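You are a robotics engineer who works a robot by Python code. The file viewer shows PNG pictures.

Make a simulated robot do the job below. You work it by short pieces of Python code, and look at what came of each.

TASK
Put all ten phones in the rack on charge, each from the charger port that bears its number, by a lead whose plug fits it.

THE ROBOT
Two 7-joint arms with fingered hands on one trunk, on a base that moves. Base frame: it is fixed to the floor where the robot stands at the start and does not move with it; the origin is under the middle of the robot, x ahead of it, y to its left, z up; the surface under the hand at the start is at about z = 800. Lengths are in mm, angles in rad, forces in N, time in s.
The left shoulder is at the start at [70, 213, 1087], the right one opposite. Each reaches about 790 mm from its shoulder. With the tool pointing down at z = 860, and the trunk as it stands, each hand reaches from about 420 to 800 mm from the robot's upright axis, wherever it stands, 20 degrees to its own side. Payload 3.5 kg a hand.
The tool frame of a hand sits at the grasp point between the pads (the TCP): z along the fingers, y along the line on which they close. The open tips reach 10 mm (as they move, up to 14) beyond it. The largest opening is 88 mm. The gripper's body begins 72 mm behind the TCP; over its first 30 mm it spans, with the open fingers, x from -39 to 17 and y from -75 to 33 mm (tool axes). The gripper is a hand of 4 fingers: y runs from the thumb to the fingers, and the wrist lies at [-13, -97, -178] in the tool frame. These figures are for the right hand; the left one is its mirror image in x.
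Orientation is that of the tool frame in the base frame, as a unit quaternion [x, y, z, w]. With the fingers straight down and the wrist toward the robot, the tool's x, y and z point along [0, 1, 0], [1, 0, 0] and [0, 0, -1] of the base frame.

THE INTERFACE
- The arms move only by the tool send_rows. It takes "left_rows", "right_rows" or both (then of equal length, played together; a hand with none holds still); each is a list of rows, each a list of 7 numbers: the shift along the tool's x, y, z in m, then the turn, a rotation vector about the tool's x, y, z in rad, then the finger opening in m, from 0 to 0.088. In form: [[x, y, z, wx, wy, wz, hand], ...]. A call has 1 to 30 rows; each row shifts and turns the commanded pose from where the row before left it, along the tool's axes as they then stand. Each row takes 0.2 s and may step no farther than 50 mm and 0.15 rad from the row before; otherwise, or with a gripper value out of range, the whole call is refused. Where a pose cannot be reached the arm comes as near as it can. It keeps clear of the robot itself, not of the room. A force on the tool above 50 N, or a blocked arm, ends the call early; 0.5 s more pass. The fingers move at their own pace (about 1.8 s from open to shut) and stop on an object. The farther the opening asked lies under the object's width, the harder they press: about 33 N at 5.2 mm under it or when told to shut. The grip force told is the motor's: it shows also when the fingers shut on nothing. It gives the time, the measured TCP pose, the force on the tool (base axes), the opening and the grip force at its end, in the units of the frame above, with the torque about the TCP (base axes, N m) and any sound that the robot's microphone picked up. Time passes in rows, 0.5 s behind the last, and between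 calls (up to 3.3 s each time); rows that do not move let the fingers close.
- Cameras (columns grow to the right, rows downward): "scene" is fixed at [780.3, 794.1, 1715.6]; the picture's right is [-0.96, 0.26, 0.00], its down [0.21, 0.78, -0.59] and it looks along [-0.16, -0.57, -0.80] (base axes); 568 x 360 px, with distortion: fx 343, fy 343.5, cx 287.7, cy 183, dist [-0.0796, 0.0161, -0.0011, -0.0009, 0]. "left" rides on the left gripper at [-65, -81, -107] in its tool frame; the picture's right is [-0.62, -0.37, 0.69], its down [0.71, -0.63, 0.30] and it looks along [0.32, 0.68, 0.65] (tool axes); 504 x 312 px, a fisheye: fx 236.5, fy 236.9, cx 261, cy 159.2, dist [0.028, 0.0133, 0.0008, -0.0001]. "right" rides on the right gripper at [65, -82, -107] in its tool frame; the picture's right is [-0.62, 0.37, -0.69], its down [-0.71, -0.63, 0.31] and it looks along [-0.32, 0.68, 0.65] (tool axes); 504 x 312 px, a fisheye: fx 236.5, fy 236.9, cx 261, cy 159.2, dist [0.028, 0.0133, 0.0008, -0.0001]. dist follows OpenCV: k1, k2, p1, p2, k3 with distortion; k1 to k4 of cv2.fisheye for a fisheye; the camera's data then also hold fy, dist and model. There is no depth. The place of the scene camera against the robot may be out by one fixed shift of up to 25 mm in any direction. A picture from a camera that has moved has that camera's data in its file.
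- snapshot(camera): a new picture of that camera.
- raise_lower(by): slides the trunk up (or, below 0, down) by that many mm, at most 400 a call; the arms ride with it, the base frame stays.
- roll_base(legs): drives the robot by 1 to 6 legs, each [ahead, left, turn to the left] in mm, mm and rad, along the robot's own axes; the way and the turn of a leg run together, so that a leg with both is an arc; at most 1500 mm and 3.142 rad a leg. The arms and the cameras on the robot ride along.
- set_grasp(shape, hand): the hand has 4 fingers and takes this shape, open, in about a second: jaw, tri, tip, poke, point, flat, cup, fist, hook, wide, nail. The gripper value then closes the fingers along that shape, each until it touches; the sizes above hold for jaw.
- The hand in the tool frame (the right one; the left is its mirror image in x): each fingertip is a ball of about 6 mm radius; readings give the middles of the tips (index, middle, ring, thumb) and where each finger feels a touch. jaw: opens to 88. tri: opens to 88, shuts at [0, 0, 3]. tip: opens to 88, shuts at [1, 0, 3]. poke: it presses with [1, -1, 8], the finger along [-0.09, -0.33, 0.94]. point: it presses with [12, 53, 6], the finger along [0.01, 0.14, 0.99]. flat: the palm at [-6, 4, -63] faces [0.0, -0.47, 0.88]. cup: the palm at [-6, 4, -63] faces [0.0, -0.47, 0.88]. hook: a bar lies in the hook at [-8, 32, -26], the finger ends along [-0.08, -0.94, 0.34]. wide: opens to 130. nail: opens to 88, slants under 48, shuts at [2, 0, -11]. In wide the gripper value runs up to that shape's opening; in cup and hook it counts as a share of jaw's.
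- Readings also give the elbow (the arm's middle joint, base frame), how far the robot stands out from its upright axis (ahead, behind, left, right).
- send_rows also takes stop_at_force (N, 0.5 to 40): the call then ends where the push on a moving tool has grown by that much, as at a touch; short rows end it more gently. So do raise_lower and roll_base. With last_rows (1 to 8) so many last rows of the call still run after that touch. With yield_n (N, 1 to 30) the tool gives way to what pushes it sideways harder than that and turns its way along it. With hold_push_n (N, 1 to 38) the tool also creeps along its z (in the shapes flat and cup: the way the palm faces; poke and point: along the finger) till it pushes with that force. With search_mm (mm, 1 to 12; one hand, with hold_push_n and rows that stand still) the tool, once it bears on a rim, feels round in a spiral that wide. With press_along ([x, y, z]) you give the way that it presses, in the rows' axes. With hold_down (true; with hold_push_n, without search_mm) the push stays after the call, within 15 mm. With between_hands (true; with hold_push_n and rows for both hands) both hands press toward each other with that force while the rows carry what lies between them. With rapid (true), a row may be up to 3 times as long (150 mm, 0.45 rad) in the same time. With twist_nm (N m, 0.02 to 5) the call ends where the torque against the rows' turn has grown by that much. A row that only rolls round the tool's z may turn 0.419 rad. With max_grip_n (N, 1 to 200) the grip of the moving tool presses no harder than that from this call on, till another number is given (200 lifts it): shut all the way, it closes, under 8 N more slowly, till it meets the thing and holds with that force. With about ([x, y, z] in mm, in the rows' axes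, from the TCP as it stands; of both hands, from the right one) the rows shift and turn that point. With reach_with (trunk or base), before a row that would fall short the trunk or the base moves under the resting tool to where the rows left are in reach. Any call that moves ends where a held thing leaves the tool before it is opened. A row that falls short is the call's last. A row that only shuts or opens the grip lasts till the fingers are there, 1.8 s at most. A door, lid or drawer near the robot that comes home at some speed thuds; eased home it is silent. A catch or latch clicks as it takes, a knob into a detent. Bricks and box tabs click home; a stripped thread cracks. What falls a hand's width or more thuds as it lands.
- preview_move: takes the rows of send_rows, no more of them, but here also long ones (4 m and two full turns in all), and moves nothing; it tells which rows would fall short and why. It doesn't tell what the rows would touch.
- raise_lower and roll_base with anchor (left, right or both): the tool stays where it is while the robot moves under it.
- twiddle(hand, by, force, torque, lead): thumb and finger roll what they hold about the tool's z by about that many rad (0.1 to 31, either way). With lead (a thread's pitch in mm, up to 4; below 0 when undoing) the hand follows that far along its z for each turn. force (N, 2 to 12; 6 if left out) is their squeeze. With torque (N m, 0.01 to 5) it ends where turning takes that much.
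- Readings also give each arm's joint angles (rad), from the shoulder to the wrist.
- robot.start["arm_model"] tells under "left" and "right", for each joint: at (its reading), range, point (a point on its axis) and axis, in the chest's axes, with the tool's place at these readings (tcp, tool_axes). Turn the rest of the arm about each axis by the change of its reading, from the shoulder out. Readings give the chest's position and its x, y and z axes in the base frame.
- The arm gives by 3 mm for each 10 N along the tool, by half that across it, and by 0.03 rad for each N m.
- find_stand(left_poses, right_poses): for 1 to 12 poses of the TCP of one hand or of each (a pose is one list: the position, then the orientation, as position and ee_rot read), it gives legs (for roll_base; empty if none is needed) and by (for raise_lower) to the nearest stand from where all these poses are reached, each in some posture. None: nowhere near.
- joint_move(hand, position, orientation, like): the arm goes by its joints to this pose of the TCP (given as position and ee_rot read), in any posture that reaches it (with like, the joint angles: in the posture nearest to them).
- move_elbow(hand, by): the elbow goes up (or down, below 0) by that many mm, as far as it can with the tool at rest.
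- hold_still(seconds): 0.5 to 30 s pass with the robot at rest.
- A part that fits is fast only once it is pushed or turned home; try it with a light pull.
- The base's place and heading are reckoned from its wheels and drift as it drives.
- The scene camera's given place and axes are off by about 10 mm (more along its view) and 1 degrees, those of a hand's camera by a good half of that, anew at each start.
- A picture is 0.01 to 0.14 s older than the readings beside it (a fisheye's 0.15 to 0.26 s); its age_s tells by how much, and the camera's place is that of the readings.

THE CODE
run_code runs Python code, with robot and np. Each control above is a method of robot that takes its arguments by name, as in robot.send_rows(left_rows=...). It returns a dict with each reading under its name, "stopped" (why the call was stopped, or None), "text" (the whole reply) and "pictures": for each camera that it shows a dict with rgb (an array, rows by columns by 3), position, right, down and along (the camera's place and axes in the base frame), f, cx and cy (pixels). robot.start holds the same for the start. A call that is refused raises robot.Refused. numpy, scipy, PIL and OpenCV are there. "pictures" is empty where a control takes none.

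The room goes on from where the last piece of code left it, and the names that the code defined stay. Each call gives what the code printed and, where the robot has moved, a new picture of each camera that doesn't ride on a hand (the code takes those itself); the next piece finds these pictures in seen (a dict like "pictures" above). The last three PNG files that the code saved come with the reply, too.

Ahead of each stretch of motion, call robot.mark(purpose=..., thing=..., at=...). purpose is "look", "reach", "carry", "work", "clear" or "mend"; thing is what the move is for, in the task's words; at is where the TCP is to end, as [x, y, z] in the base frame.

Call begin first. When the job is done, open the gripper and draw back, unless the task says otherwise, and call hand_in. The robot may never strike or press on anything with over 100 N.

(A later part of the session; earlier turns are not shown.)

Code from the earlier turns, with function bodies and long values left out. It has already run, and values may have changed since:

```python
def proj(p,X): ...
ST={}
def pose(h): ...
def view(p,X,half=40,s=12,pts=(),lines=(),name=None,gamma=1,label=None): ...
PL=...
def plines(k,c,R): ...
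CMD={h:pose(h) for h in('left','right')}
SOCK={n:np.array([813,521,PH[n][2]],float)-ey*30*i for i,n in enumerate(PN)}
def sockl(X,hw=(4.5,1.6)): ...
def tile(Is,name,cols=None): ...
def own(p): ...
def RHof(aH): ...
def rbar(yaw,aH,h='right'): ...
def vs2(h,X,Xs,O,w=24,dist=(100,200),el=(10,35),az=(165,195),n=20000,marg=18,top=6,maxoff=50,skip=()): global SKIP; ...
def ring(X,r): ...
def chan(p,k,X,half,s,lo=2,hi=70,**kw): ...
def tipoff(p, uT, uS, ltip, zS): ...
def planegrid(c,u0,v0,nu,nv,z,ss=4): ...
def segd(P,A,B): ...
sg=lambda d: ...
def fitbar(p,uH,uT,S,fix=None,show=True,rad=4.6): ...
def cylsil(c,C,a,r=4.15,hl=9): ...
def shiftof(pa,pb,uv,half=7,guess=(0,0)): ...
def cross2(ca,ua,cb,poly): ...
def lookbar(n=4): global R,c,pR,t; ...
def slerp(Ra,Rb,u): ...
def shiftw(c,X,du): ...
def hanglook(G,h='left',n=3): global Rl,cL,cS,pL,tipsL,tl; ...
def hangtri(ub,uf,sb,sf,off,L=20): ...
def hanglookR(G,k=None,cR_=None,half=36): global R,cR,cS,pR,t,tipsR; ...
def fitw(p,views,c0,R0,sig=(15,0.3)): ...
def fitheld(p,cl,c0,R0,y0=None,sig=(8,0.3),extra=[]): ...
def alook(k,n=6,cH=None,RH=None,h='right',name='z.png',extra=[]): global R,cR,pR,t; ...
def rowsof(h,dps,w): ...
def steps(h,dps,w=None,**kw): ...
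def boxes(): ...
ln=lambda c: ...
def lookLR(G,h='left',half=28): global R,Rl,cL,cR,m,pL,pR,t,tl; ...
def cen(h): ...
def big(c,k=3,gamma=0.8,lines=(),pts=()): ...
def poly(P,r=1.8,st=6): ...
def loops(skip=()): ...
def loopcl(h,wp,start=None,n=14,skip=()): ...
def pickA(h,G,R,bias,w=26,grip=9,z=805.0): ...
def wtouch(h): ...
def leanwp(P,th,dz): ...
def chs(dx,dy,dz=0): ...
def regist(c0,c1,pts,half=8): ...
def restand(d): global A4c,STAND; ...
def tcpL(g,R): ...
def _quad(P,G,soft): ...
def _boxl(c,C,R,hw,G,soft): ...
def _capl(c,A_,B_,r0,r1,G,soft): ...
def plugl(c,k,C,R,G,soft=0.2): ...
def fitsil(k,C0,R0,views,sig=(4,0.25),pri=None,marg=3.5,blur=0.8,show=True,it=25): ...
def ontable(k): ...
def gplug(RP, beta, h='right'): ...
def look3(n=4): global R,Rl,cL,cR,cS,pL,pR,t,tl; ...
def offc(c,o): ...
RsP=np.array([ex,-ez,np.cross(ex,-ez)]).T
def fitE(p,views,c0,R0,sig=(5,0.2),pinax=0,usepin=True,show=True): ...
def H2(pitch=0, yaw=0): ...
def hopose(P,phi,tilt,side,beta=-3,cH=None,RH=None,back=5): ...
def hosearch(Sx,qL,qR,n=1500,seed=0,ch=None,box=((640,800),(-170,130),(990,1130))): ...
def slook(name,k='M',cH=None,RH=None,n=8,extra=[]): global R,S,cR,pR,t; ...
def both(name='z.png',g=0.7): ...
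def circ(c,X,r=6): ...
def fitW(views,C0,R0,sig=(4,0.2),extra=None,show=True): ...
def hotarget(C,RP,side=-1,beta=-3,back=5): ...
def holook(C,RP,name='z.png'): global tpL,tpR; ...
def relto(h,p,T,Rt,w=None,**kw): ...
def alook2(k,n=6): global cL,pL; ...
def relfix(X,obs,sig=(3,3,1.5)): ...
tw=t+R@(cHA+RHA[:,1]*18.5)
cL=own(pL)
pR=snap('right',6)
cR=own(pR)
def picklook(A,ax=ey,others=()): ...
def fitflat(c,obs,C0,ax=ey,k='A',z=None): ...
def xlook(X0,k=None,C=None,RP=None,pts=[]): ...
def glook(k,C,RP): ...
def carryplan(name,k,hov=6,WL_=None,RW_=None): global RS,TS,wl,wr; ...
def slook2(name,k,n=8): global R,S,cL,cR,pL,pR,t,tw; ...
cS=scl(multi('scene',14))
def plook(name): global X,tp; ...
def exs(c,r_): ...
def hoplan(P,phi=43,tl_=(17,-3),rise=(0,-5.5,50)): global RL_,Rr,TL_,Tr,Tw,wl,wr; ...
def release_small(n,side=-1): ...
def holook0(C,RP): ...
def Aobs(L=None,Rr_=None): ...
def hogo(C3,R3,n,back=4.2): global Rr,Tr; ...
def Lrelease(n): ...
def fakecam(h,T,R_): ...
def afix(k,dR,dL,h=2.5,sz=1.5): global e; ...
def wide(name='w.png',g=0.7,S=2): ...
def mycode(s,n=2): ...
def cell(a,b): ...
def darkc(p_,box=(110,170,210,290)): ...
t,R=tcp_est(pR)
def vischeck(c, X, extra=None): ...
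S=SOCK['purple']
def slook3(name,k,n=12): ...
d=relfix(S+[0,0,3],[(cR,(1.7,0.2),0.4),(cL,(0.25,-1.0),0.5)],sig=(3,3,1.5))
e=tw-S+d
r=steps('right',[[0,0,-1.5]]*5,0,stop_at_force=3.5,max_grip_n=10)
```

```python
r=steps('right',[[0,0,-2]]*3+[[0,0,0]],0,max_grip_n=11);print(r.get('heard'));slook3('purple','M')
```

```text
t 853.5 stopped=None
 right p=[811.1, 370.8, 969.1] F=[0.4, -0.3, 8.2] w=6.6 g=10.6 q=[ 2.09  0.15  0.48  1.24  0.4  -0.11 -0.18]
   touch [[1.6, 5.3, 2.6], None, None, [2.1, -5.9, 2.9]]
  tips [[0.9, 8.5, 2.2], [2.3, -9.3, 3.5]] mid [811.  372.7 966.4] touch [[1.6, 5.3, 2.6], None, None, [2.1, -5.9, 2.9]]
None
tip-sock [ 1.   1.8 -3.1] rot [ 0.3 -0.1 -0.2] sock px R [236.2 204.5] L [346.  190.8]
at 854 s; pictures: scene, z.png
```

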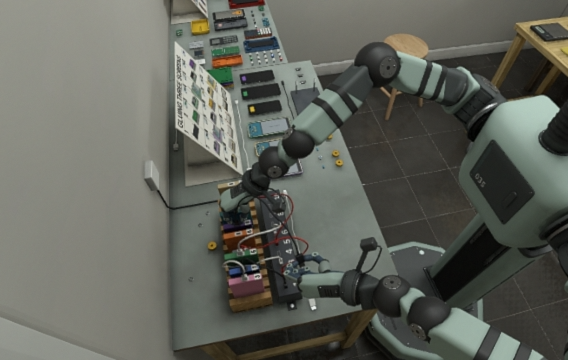

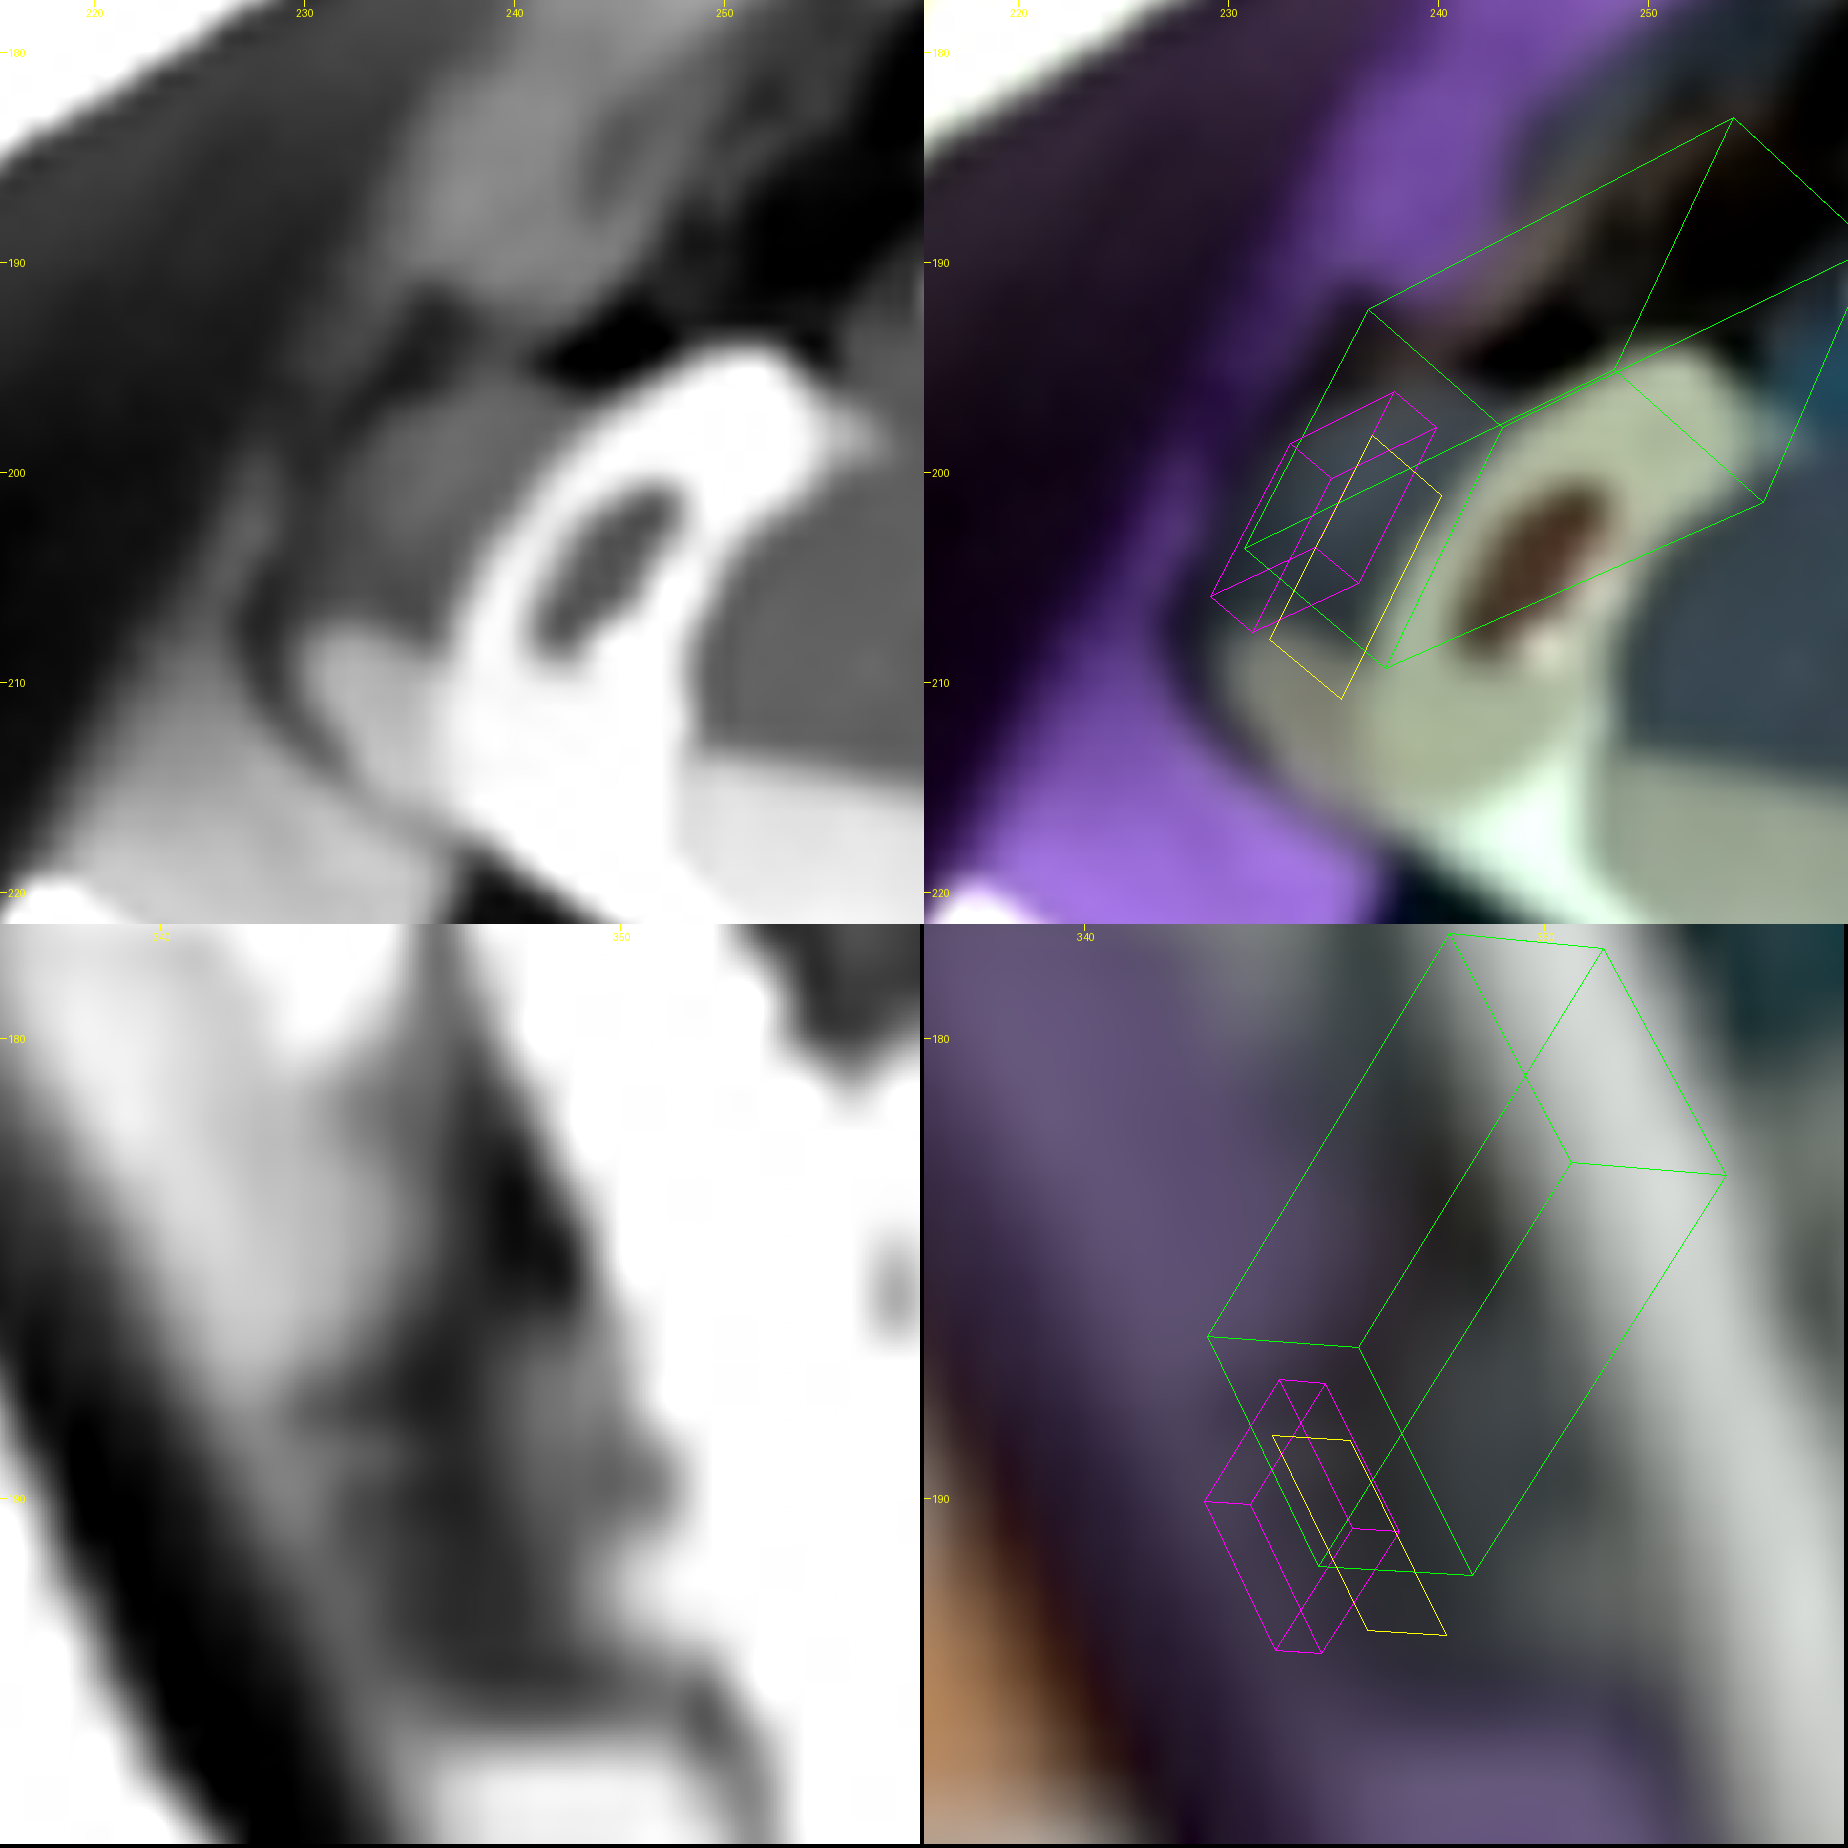

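```python
look3(14);X=S+[0,0,12]
Cu=S+[0,0,15-2.5];up=plines('M',Cu,RsP)
tile([view(cR,(248,193),24,19,gamma=0.5),view(cR,(248,193),24,19,gamma=0.5,lines=up),view(cL,X,14,32,gamma=0.5),view(cS,X,10,45,gamma=0.6,lines=up)],'z.png',2)
print([(t+R@np.array(ST['right_fingertips'][i])-S).round(1) for i in(0,3)],ST['right_torque'] if 'right_torque' in ST else [k for k in ST if 'right' in k])
```

```text
[array([ 9. ,  1. , 14.8]), array([-8.5,  3.7, 12.4])] ['right_position', 'right_ee_rot', 'right_contact_force', 'right_wrist_torque', 'right_width', 'right_grip_force', 'right_shape', 'right_fingertips', 'right_joint angles', 'right_elbow', "right joints allow a turn about the tool's z of", 'stopped in row 6 (right hand)', 'stopped in row 15 (right hand)', 'stopped (right hand)', 'right hand out of reach, approached as far as the arm can', 'stopped in row 11 (right hand)', 'stopped in row 3 (right hand)', 'stopped in row 7 (right hand)', 'stopped in row 4 (right hand)', 'stopped in row 5 (right hand)', 'right_touch']
at 854 s; pictures: z.png
```

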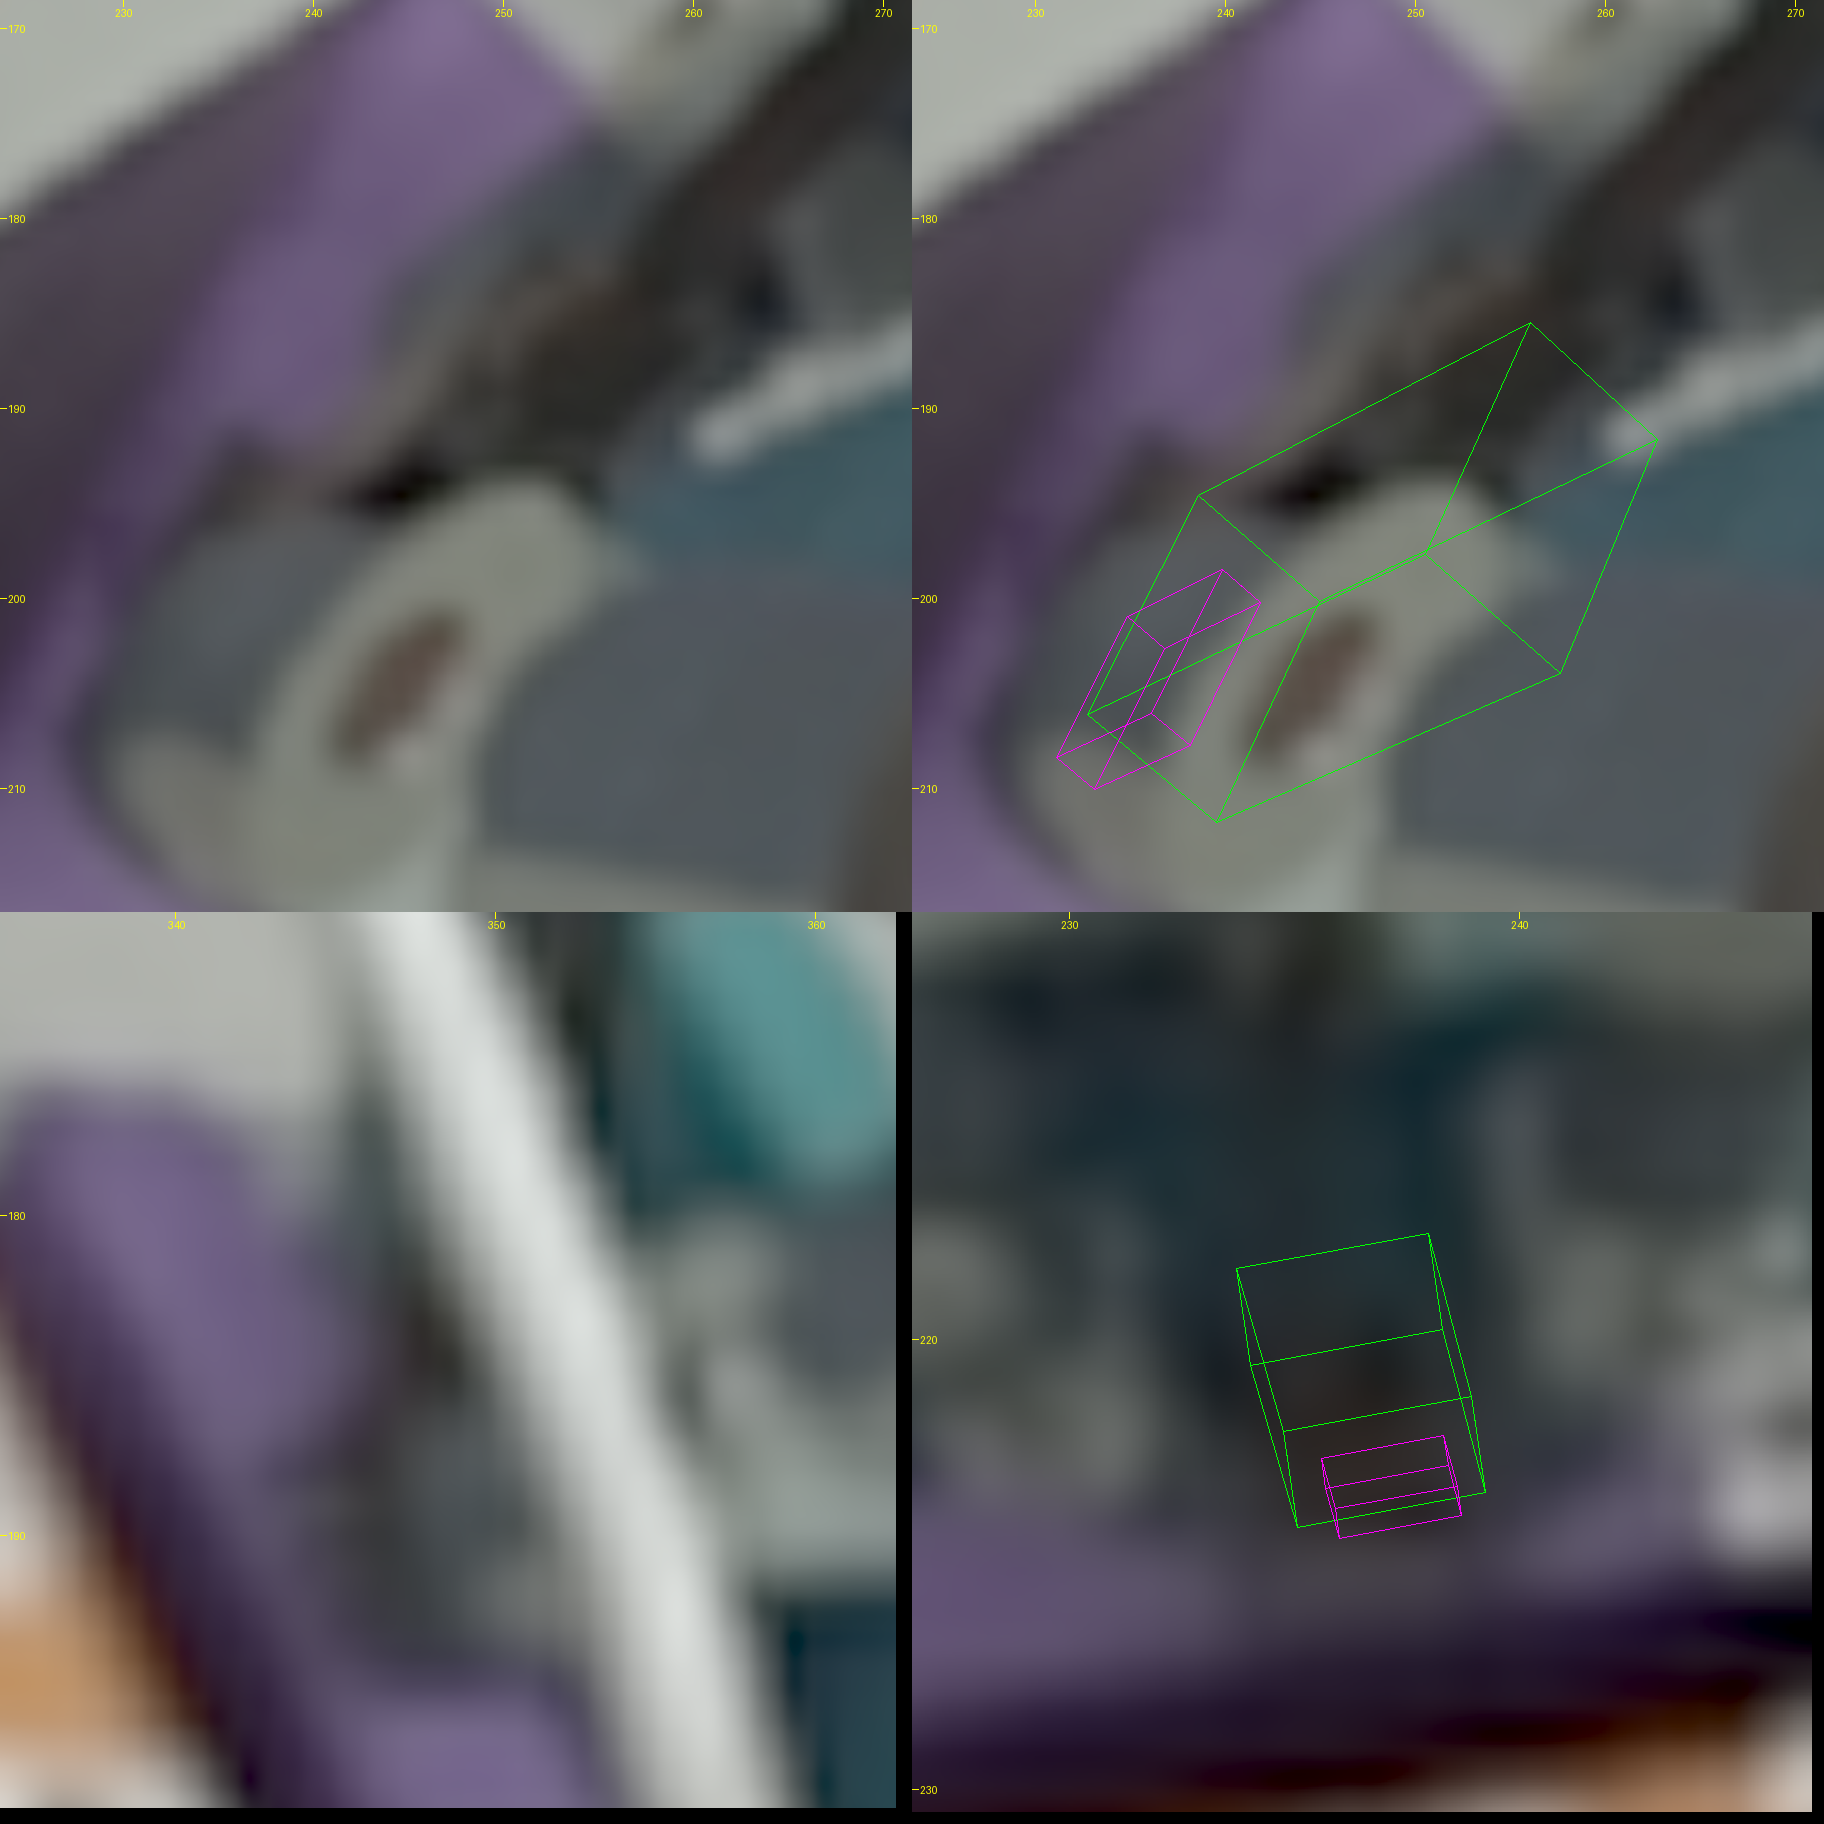

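```python
r=steps('right',[[0,-1.4,-0.3],[0,-1.3,-0.5],[0,0,-1.2],[0,0,0]],0,max_grip_n=11);print(r.get('heard'))
def plook2(name,k,dep=2.5):
    look3(12);S=SOCK[name];X=S+[0,0,12];up=plines(k,S+[0,0,PL[k]['b'][1]+PL[k]['m'][1]-dep],RsP)
    tile([view(cR,(246,195),24,19,gamma=0.5),view(cR,(246,195),24,19,gamma=0.5,lines=up+[sockl(S)]),view(cL,X,14,32,gamma=0.5),view(cL,X,14,32,gamma=0.5,lines=up)],'z.png',2)
    print([(t+R@np.array(ST['right_fingertips'][i])-S).round(1) for i in(0,3)])
plook2('purple','M')
```

```text
t 854.6 stopped=None
 right p=[809.8, 368.0, 967.1] F=[-0.9, -1.2, 9.4] w=6.5 g=11.0 q=[ 2.09  0.16  0.47  1.24  0.4  -0.11 -0.18]
   touch [[2.6, 4.9, 2.4], None, None, [1.9, -6.4, 3.1]]
  tips [[1.8, 7.7, 2.8], [2.3, -9.3, 3.5]] mid [809.4 370.4 964.1] touch [[2.6, 4.9, 2.4], None, None, [1.9, -6.4, 3.1]]
None
[array([ 7.3, -0.9, 11.6]), array([-9.5,  0.8,  9.8])]
at 855 s; pictures: scene, z.png
```

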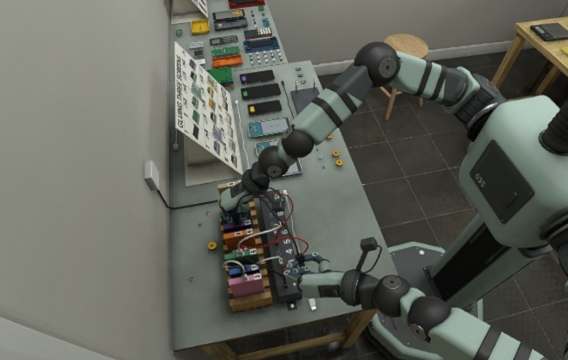

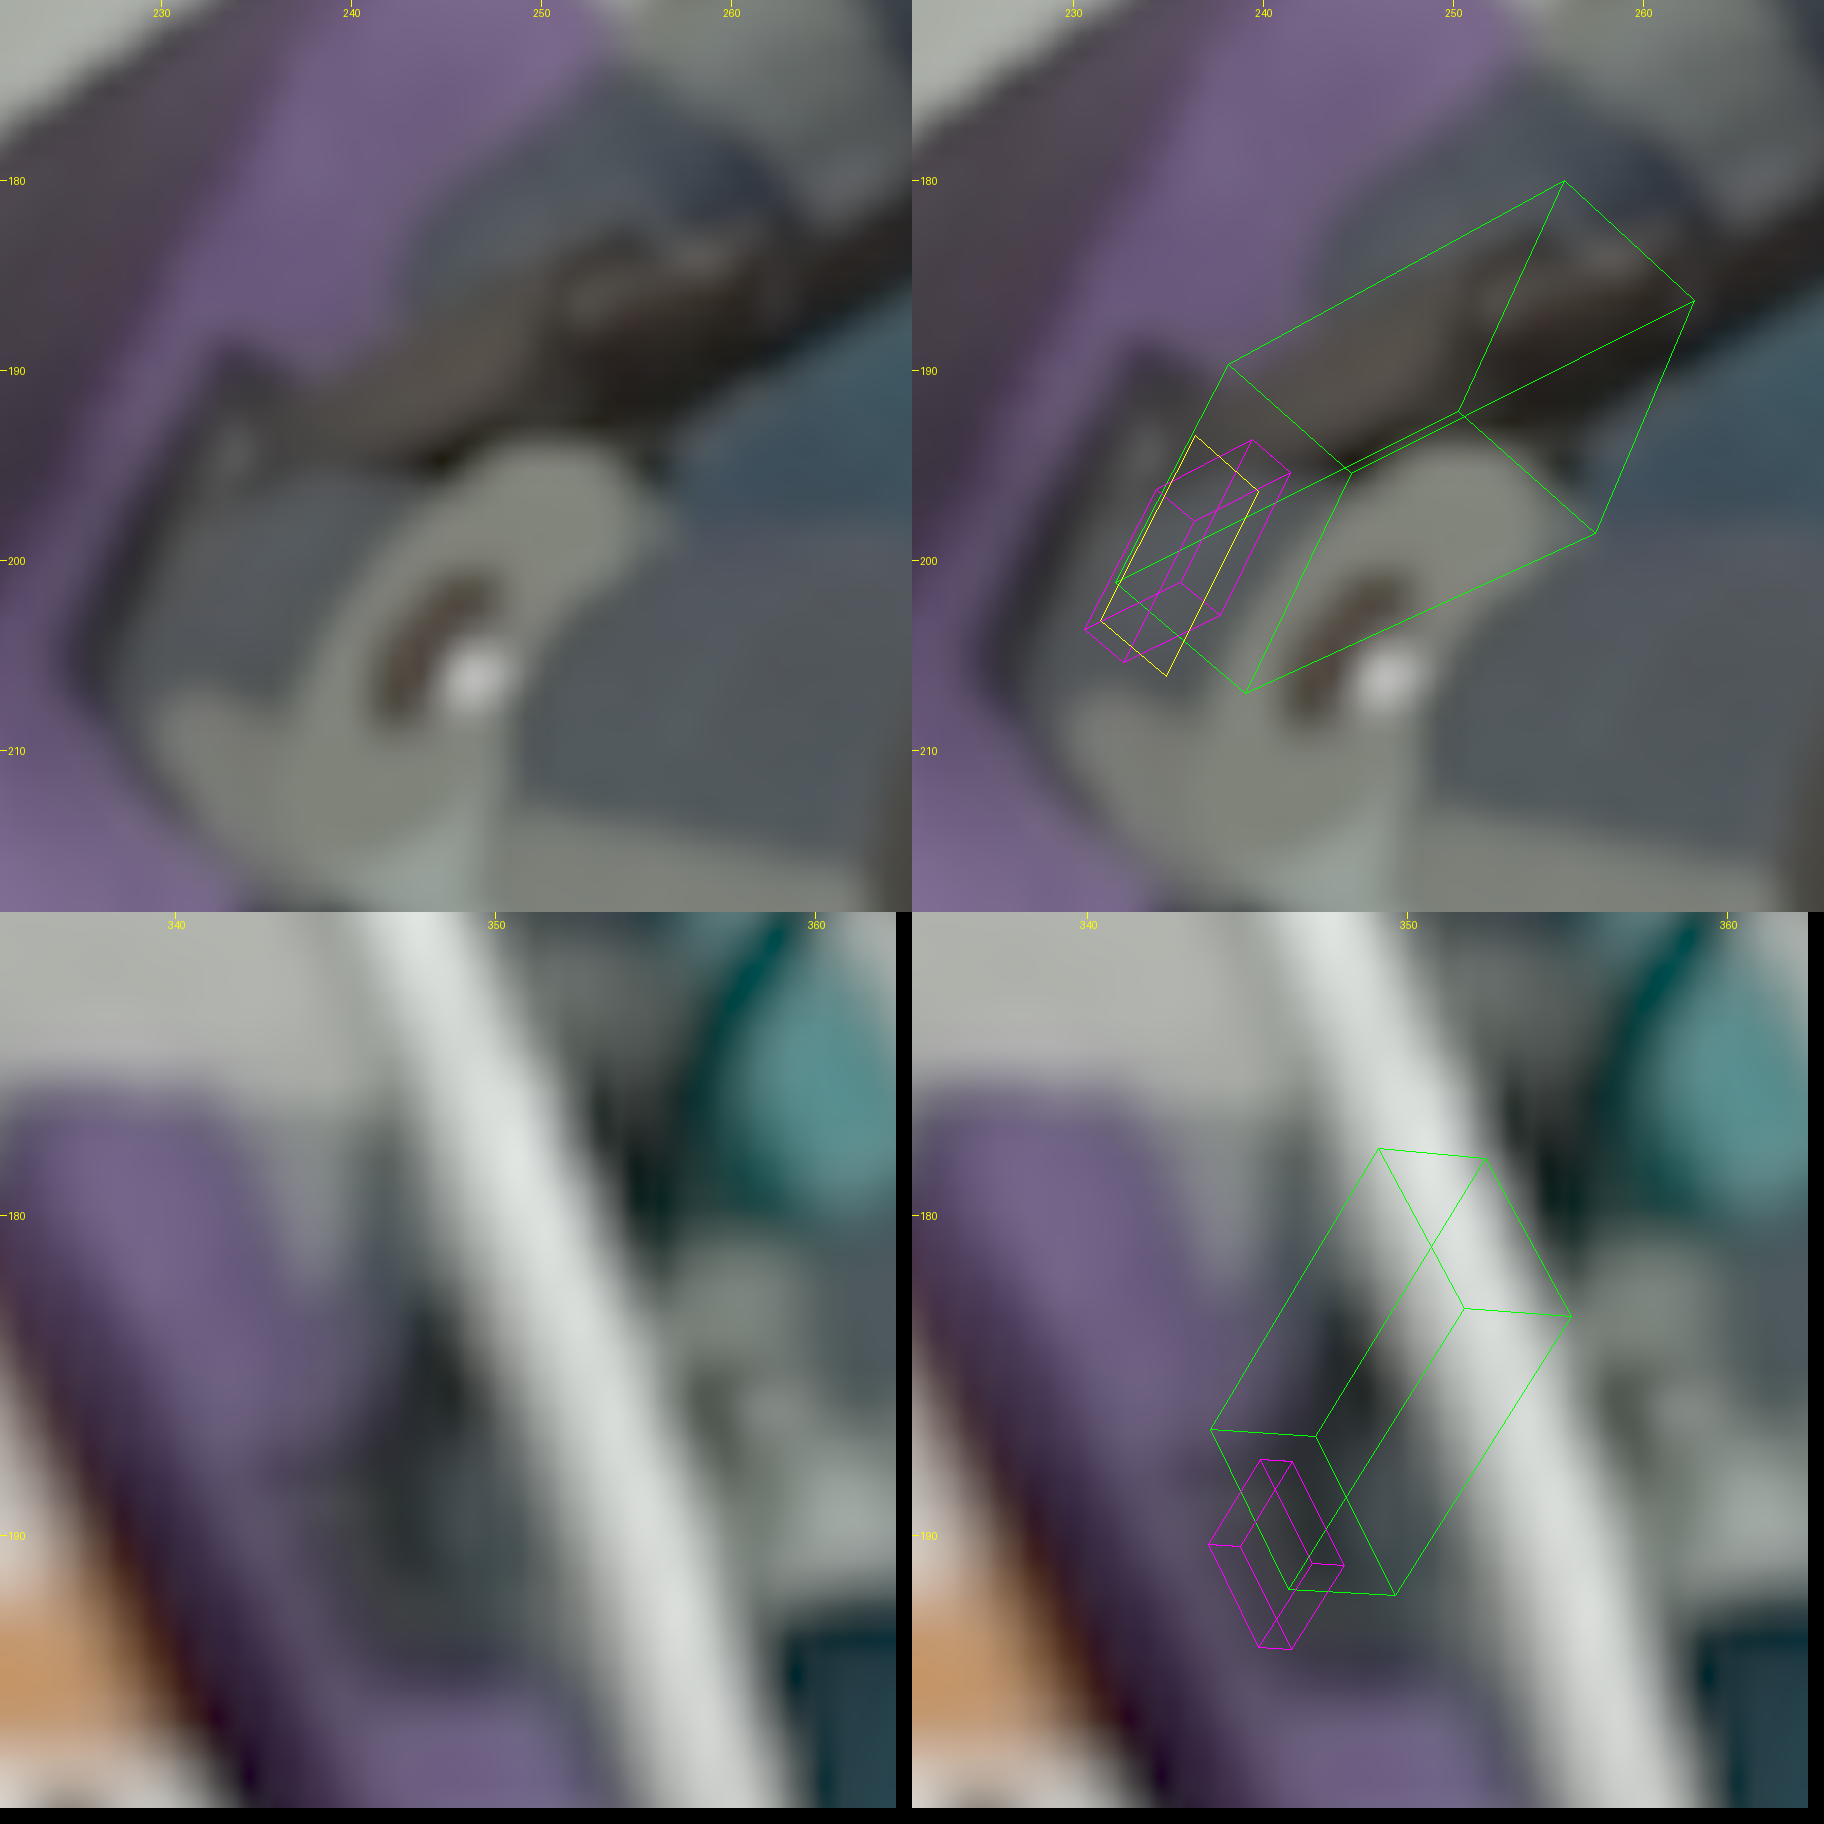

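```python
r=steps('right',[[0.2,0.2,-1.5],[0,0,-1.5],[0,0,0]],0,max_grip_n=12);print(r.get('heard'));plook2('purple','M',4)
```

```text
t 855.4 stopped=None
 right p=[810.5, 368.1, 965.3] F=[-0.3, -0.5, 10.8] w=6.1 g=11.8 q=[ 2.09  0.16  0.47  1.24  0.4  -0.1  -0.18]
   touch [[4.7, 5.2, 2.9], None, None, [3.0, -5.4, 3.2]]
  tips [[5.8, 8.4, 3.3], [2.0, -9.5, 2.0]] mid [810.4 372.3 963. ] touch [[4.7, 5.2, 2.9], None, None, [3.0, -5.4, 3.2]]
None
[array([8.6, 2.9, 9.5]), array([-9.5,  0.2,  9.1])]
at 856 s; pictures: scene, z.png
```

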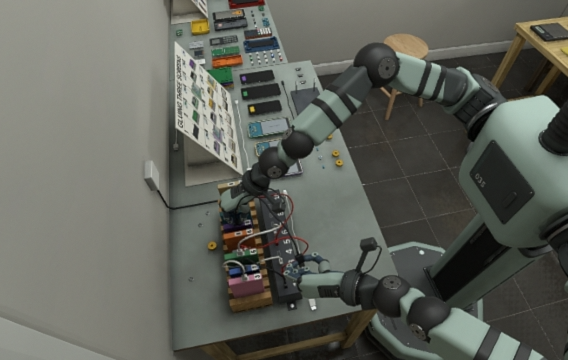

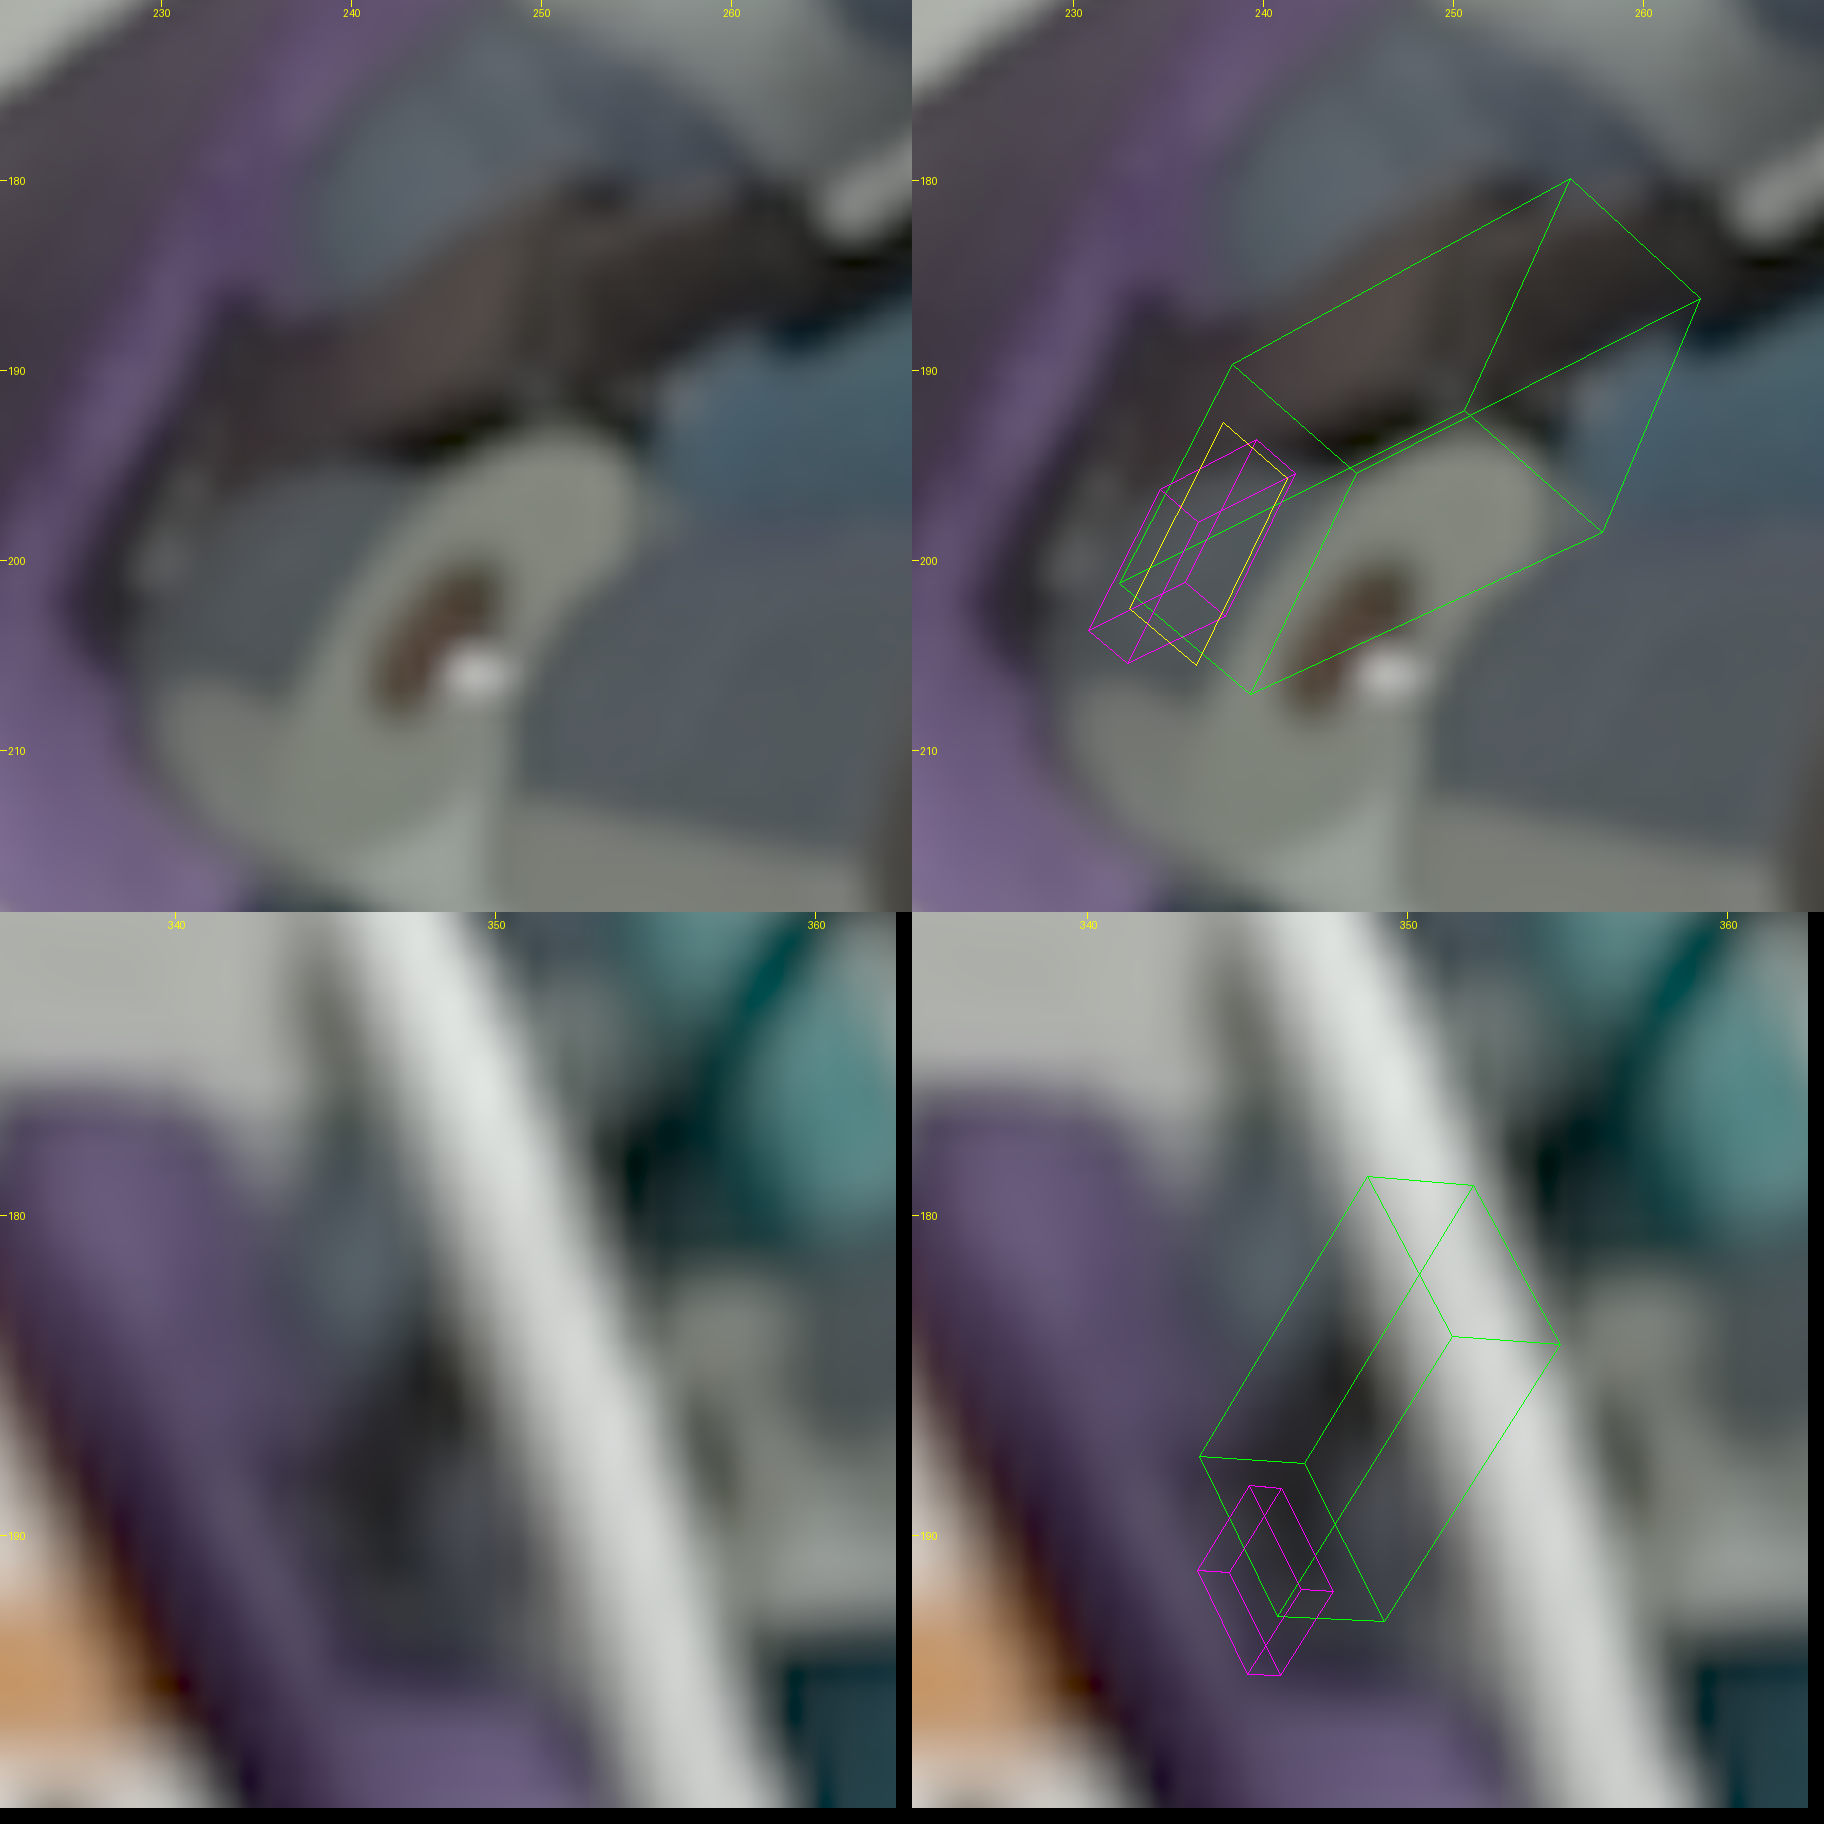

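```python
r=steps('right',[[0,0.6,-1.2],[0,0.4,-1.2],[0,0,0]],0,max_grip_n=12);print(r.get('heard'));plook2('purple','M',5)
```

```text
t 856.4 stopped=None
 right p=[810.0, 369.4, 964.2] F=[-1.0, 0.7, 10.6] w=5.4 g=12.6 q=[ 2.08  0.15  0.47  1.24  0.4  -0.1  -0.18]
   touch [[0.7, 4.8, 3.1], None, None, [0.8, -5.7, 3.2]]
  tips [[0.9, 8.0, 2.5], [2.8, -9.1, 2.5]] mid [809.7 371.5 961.9] touch [[0.7, 4.8, 3.1], None, None, [0.8, -5.7, 3.2]]
None
[array([ 7.7, -1.2,  8.9]), array([-9.2,  1.8,  7.9])]
at 856 s; pictures: scene, z.png
```

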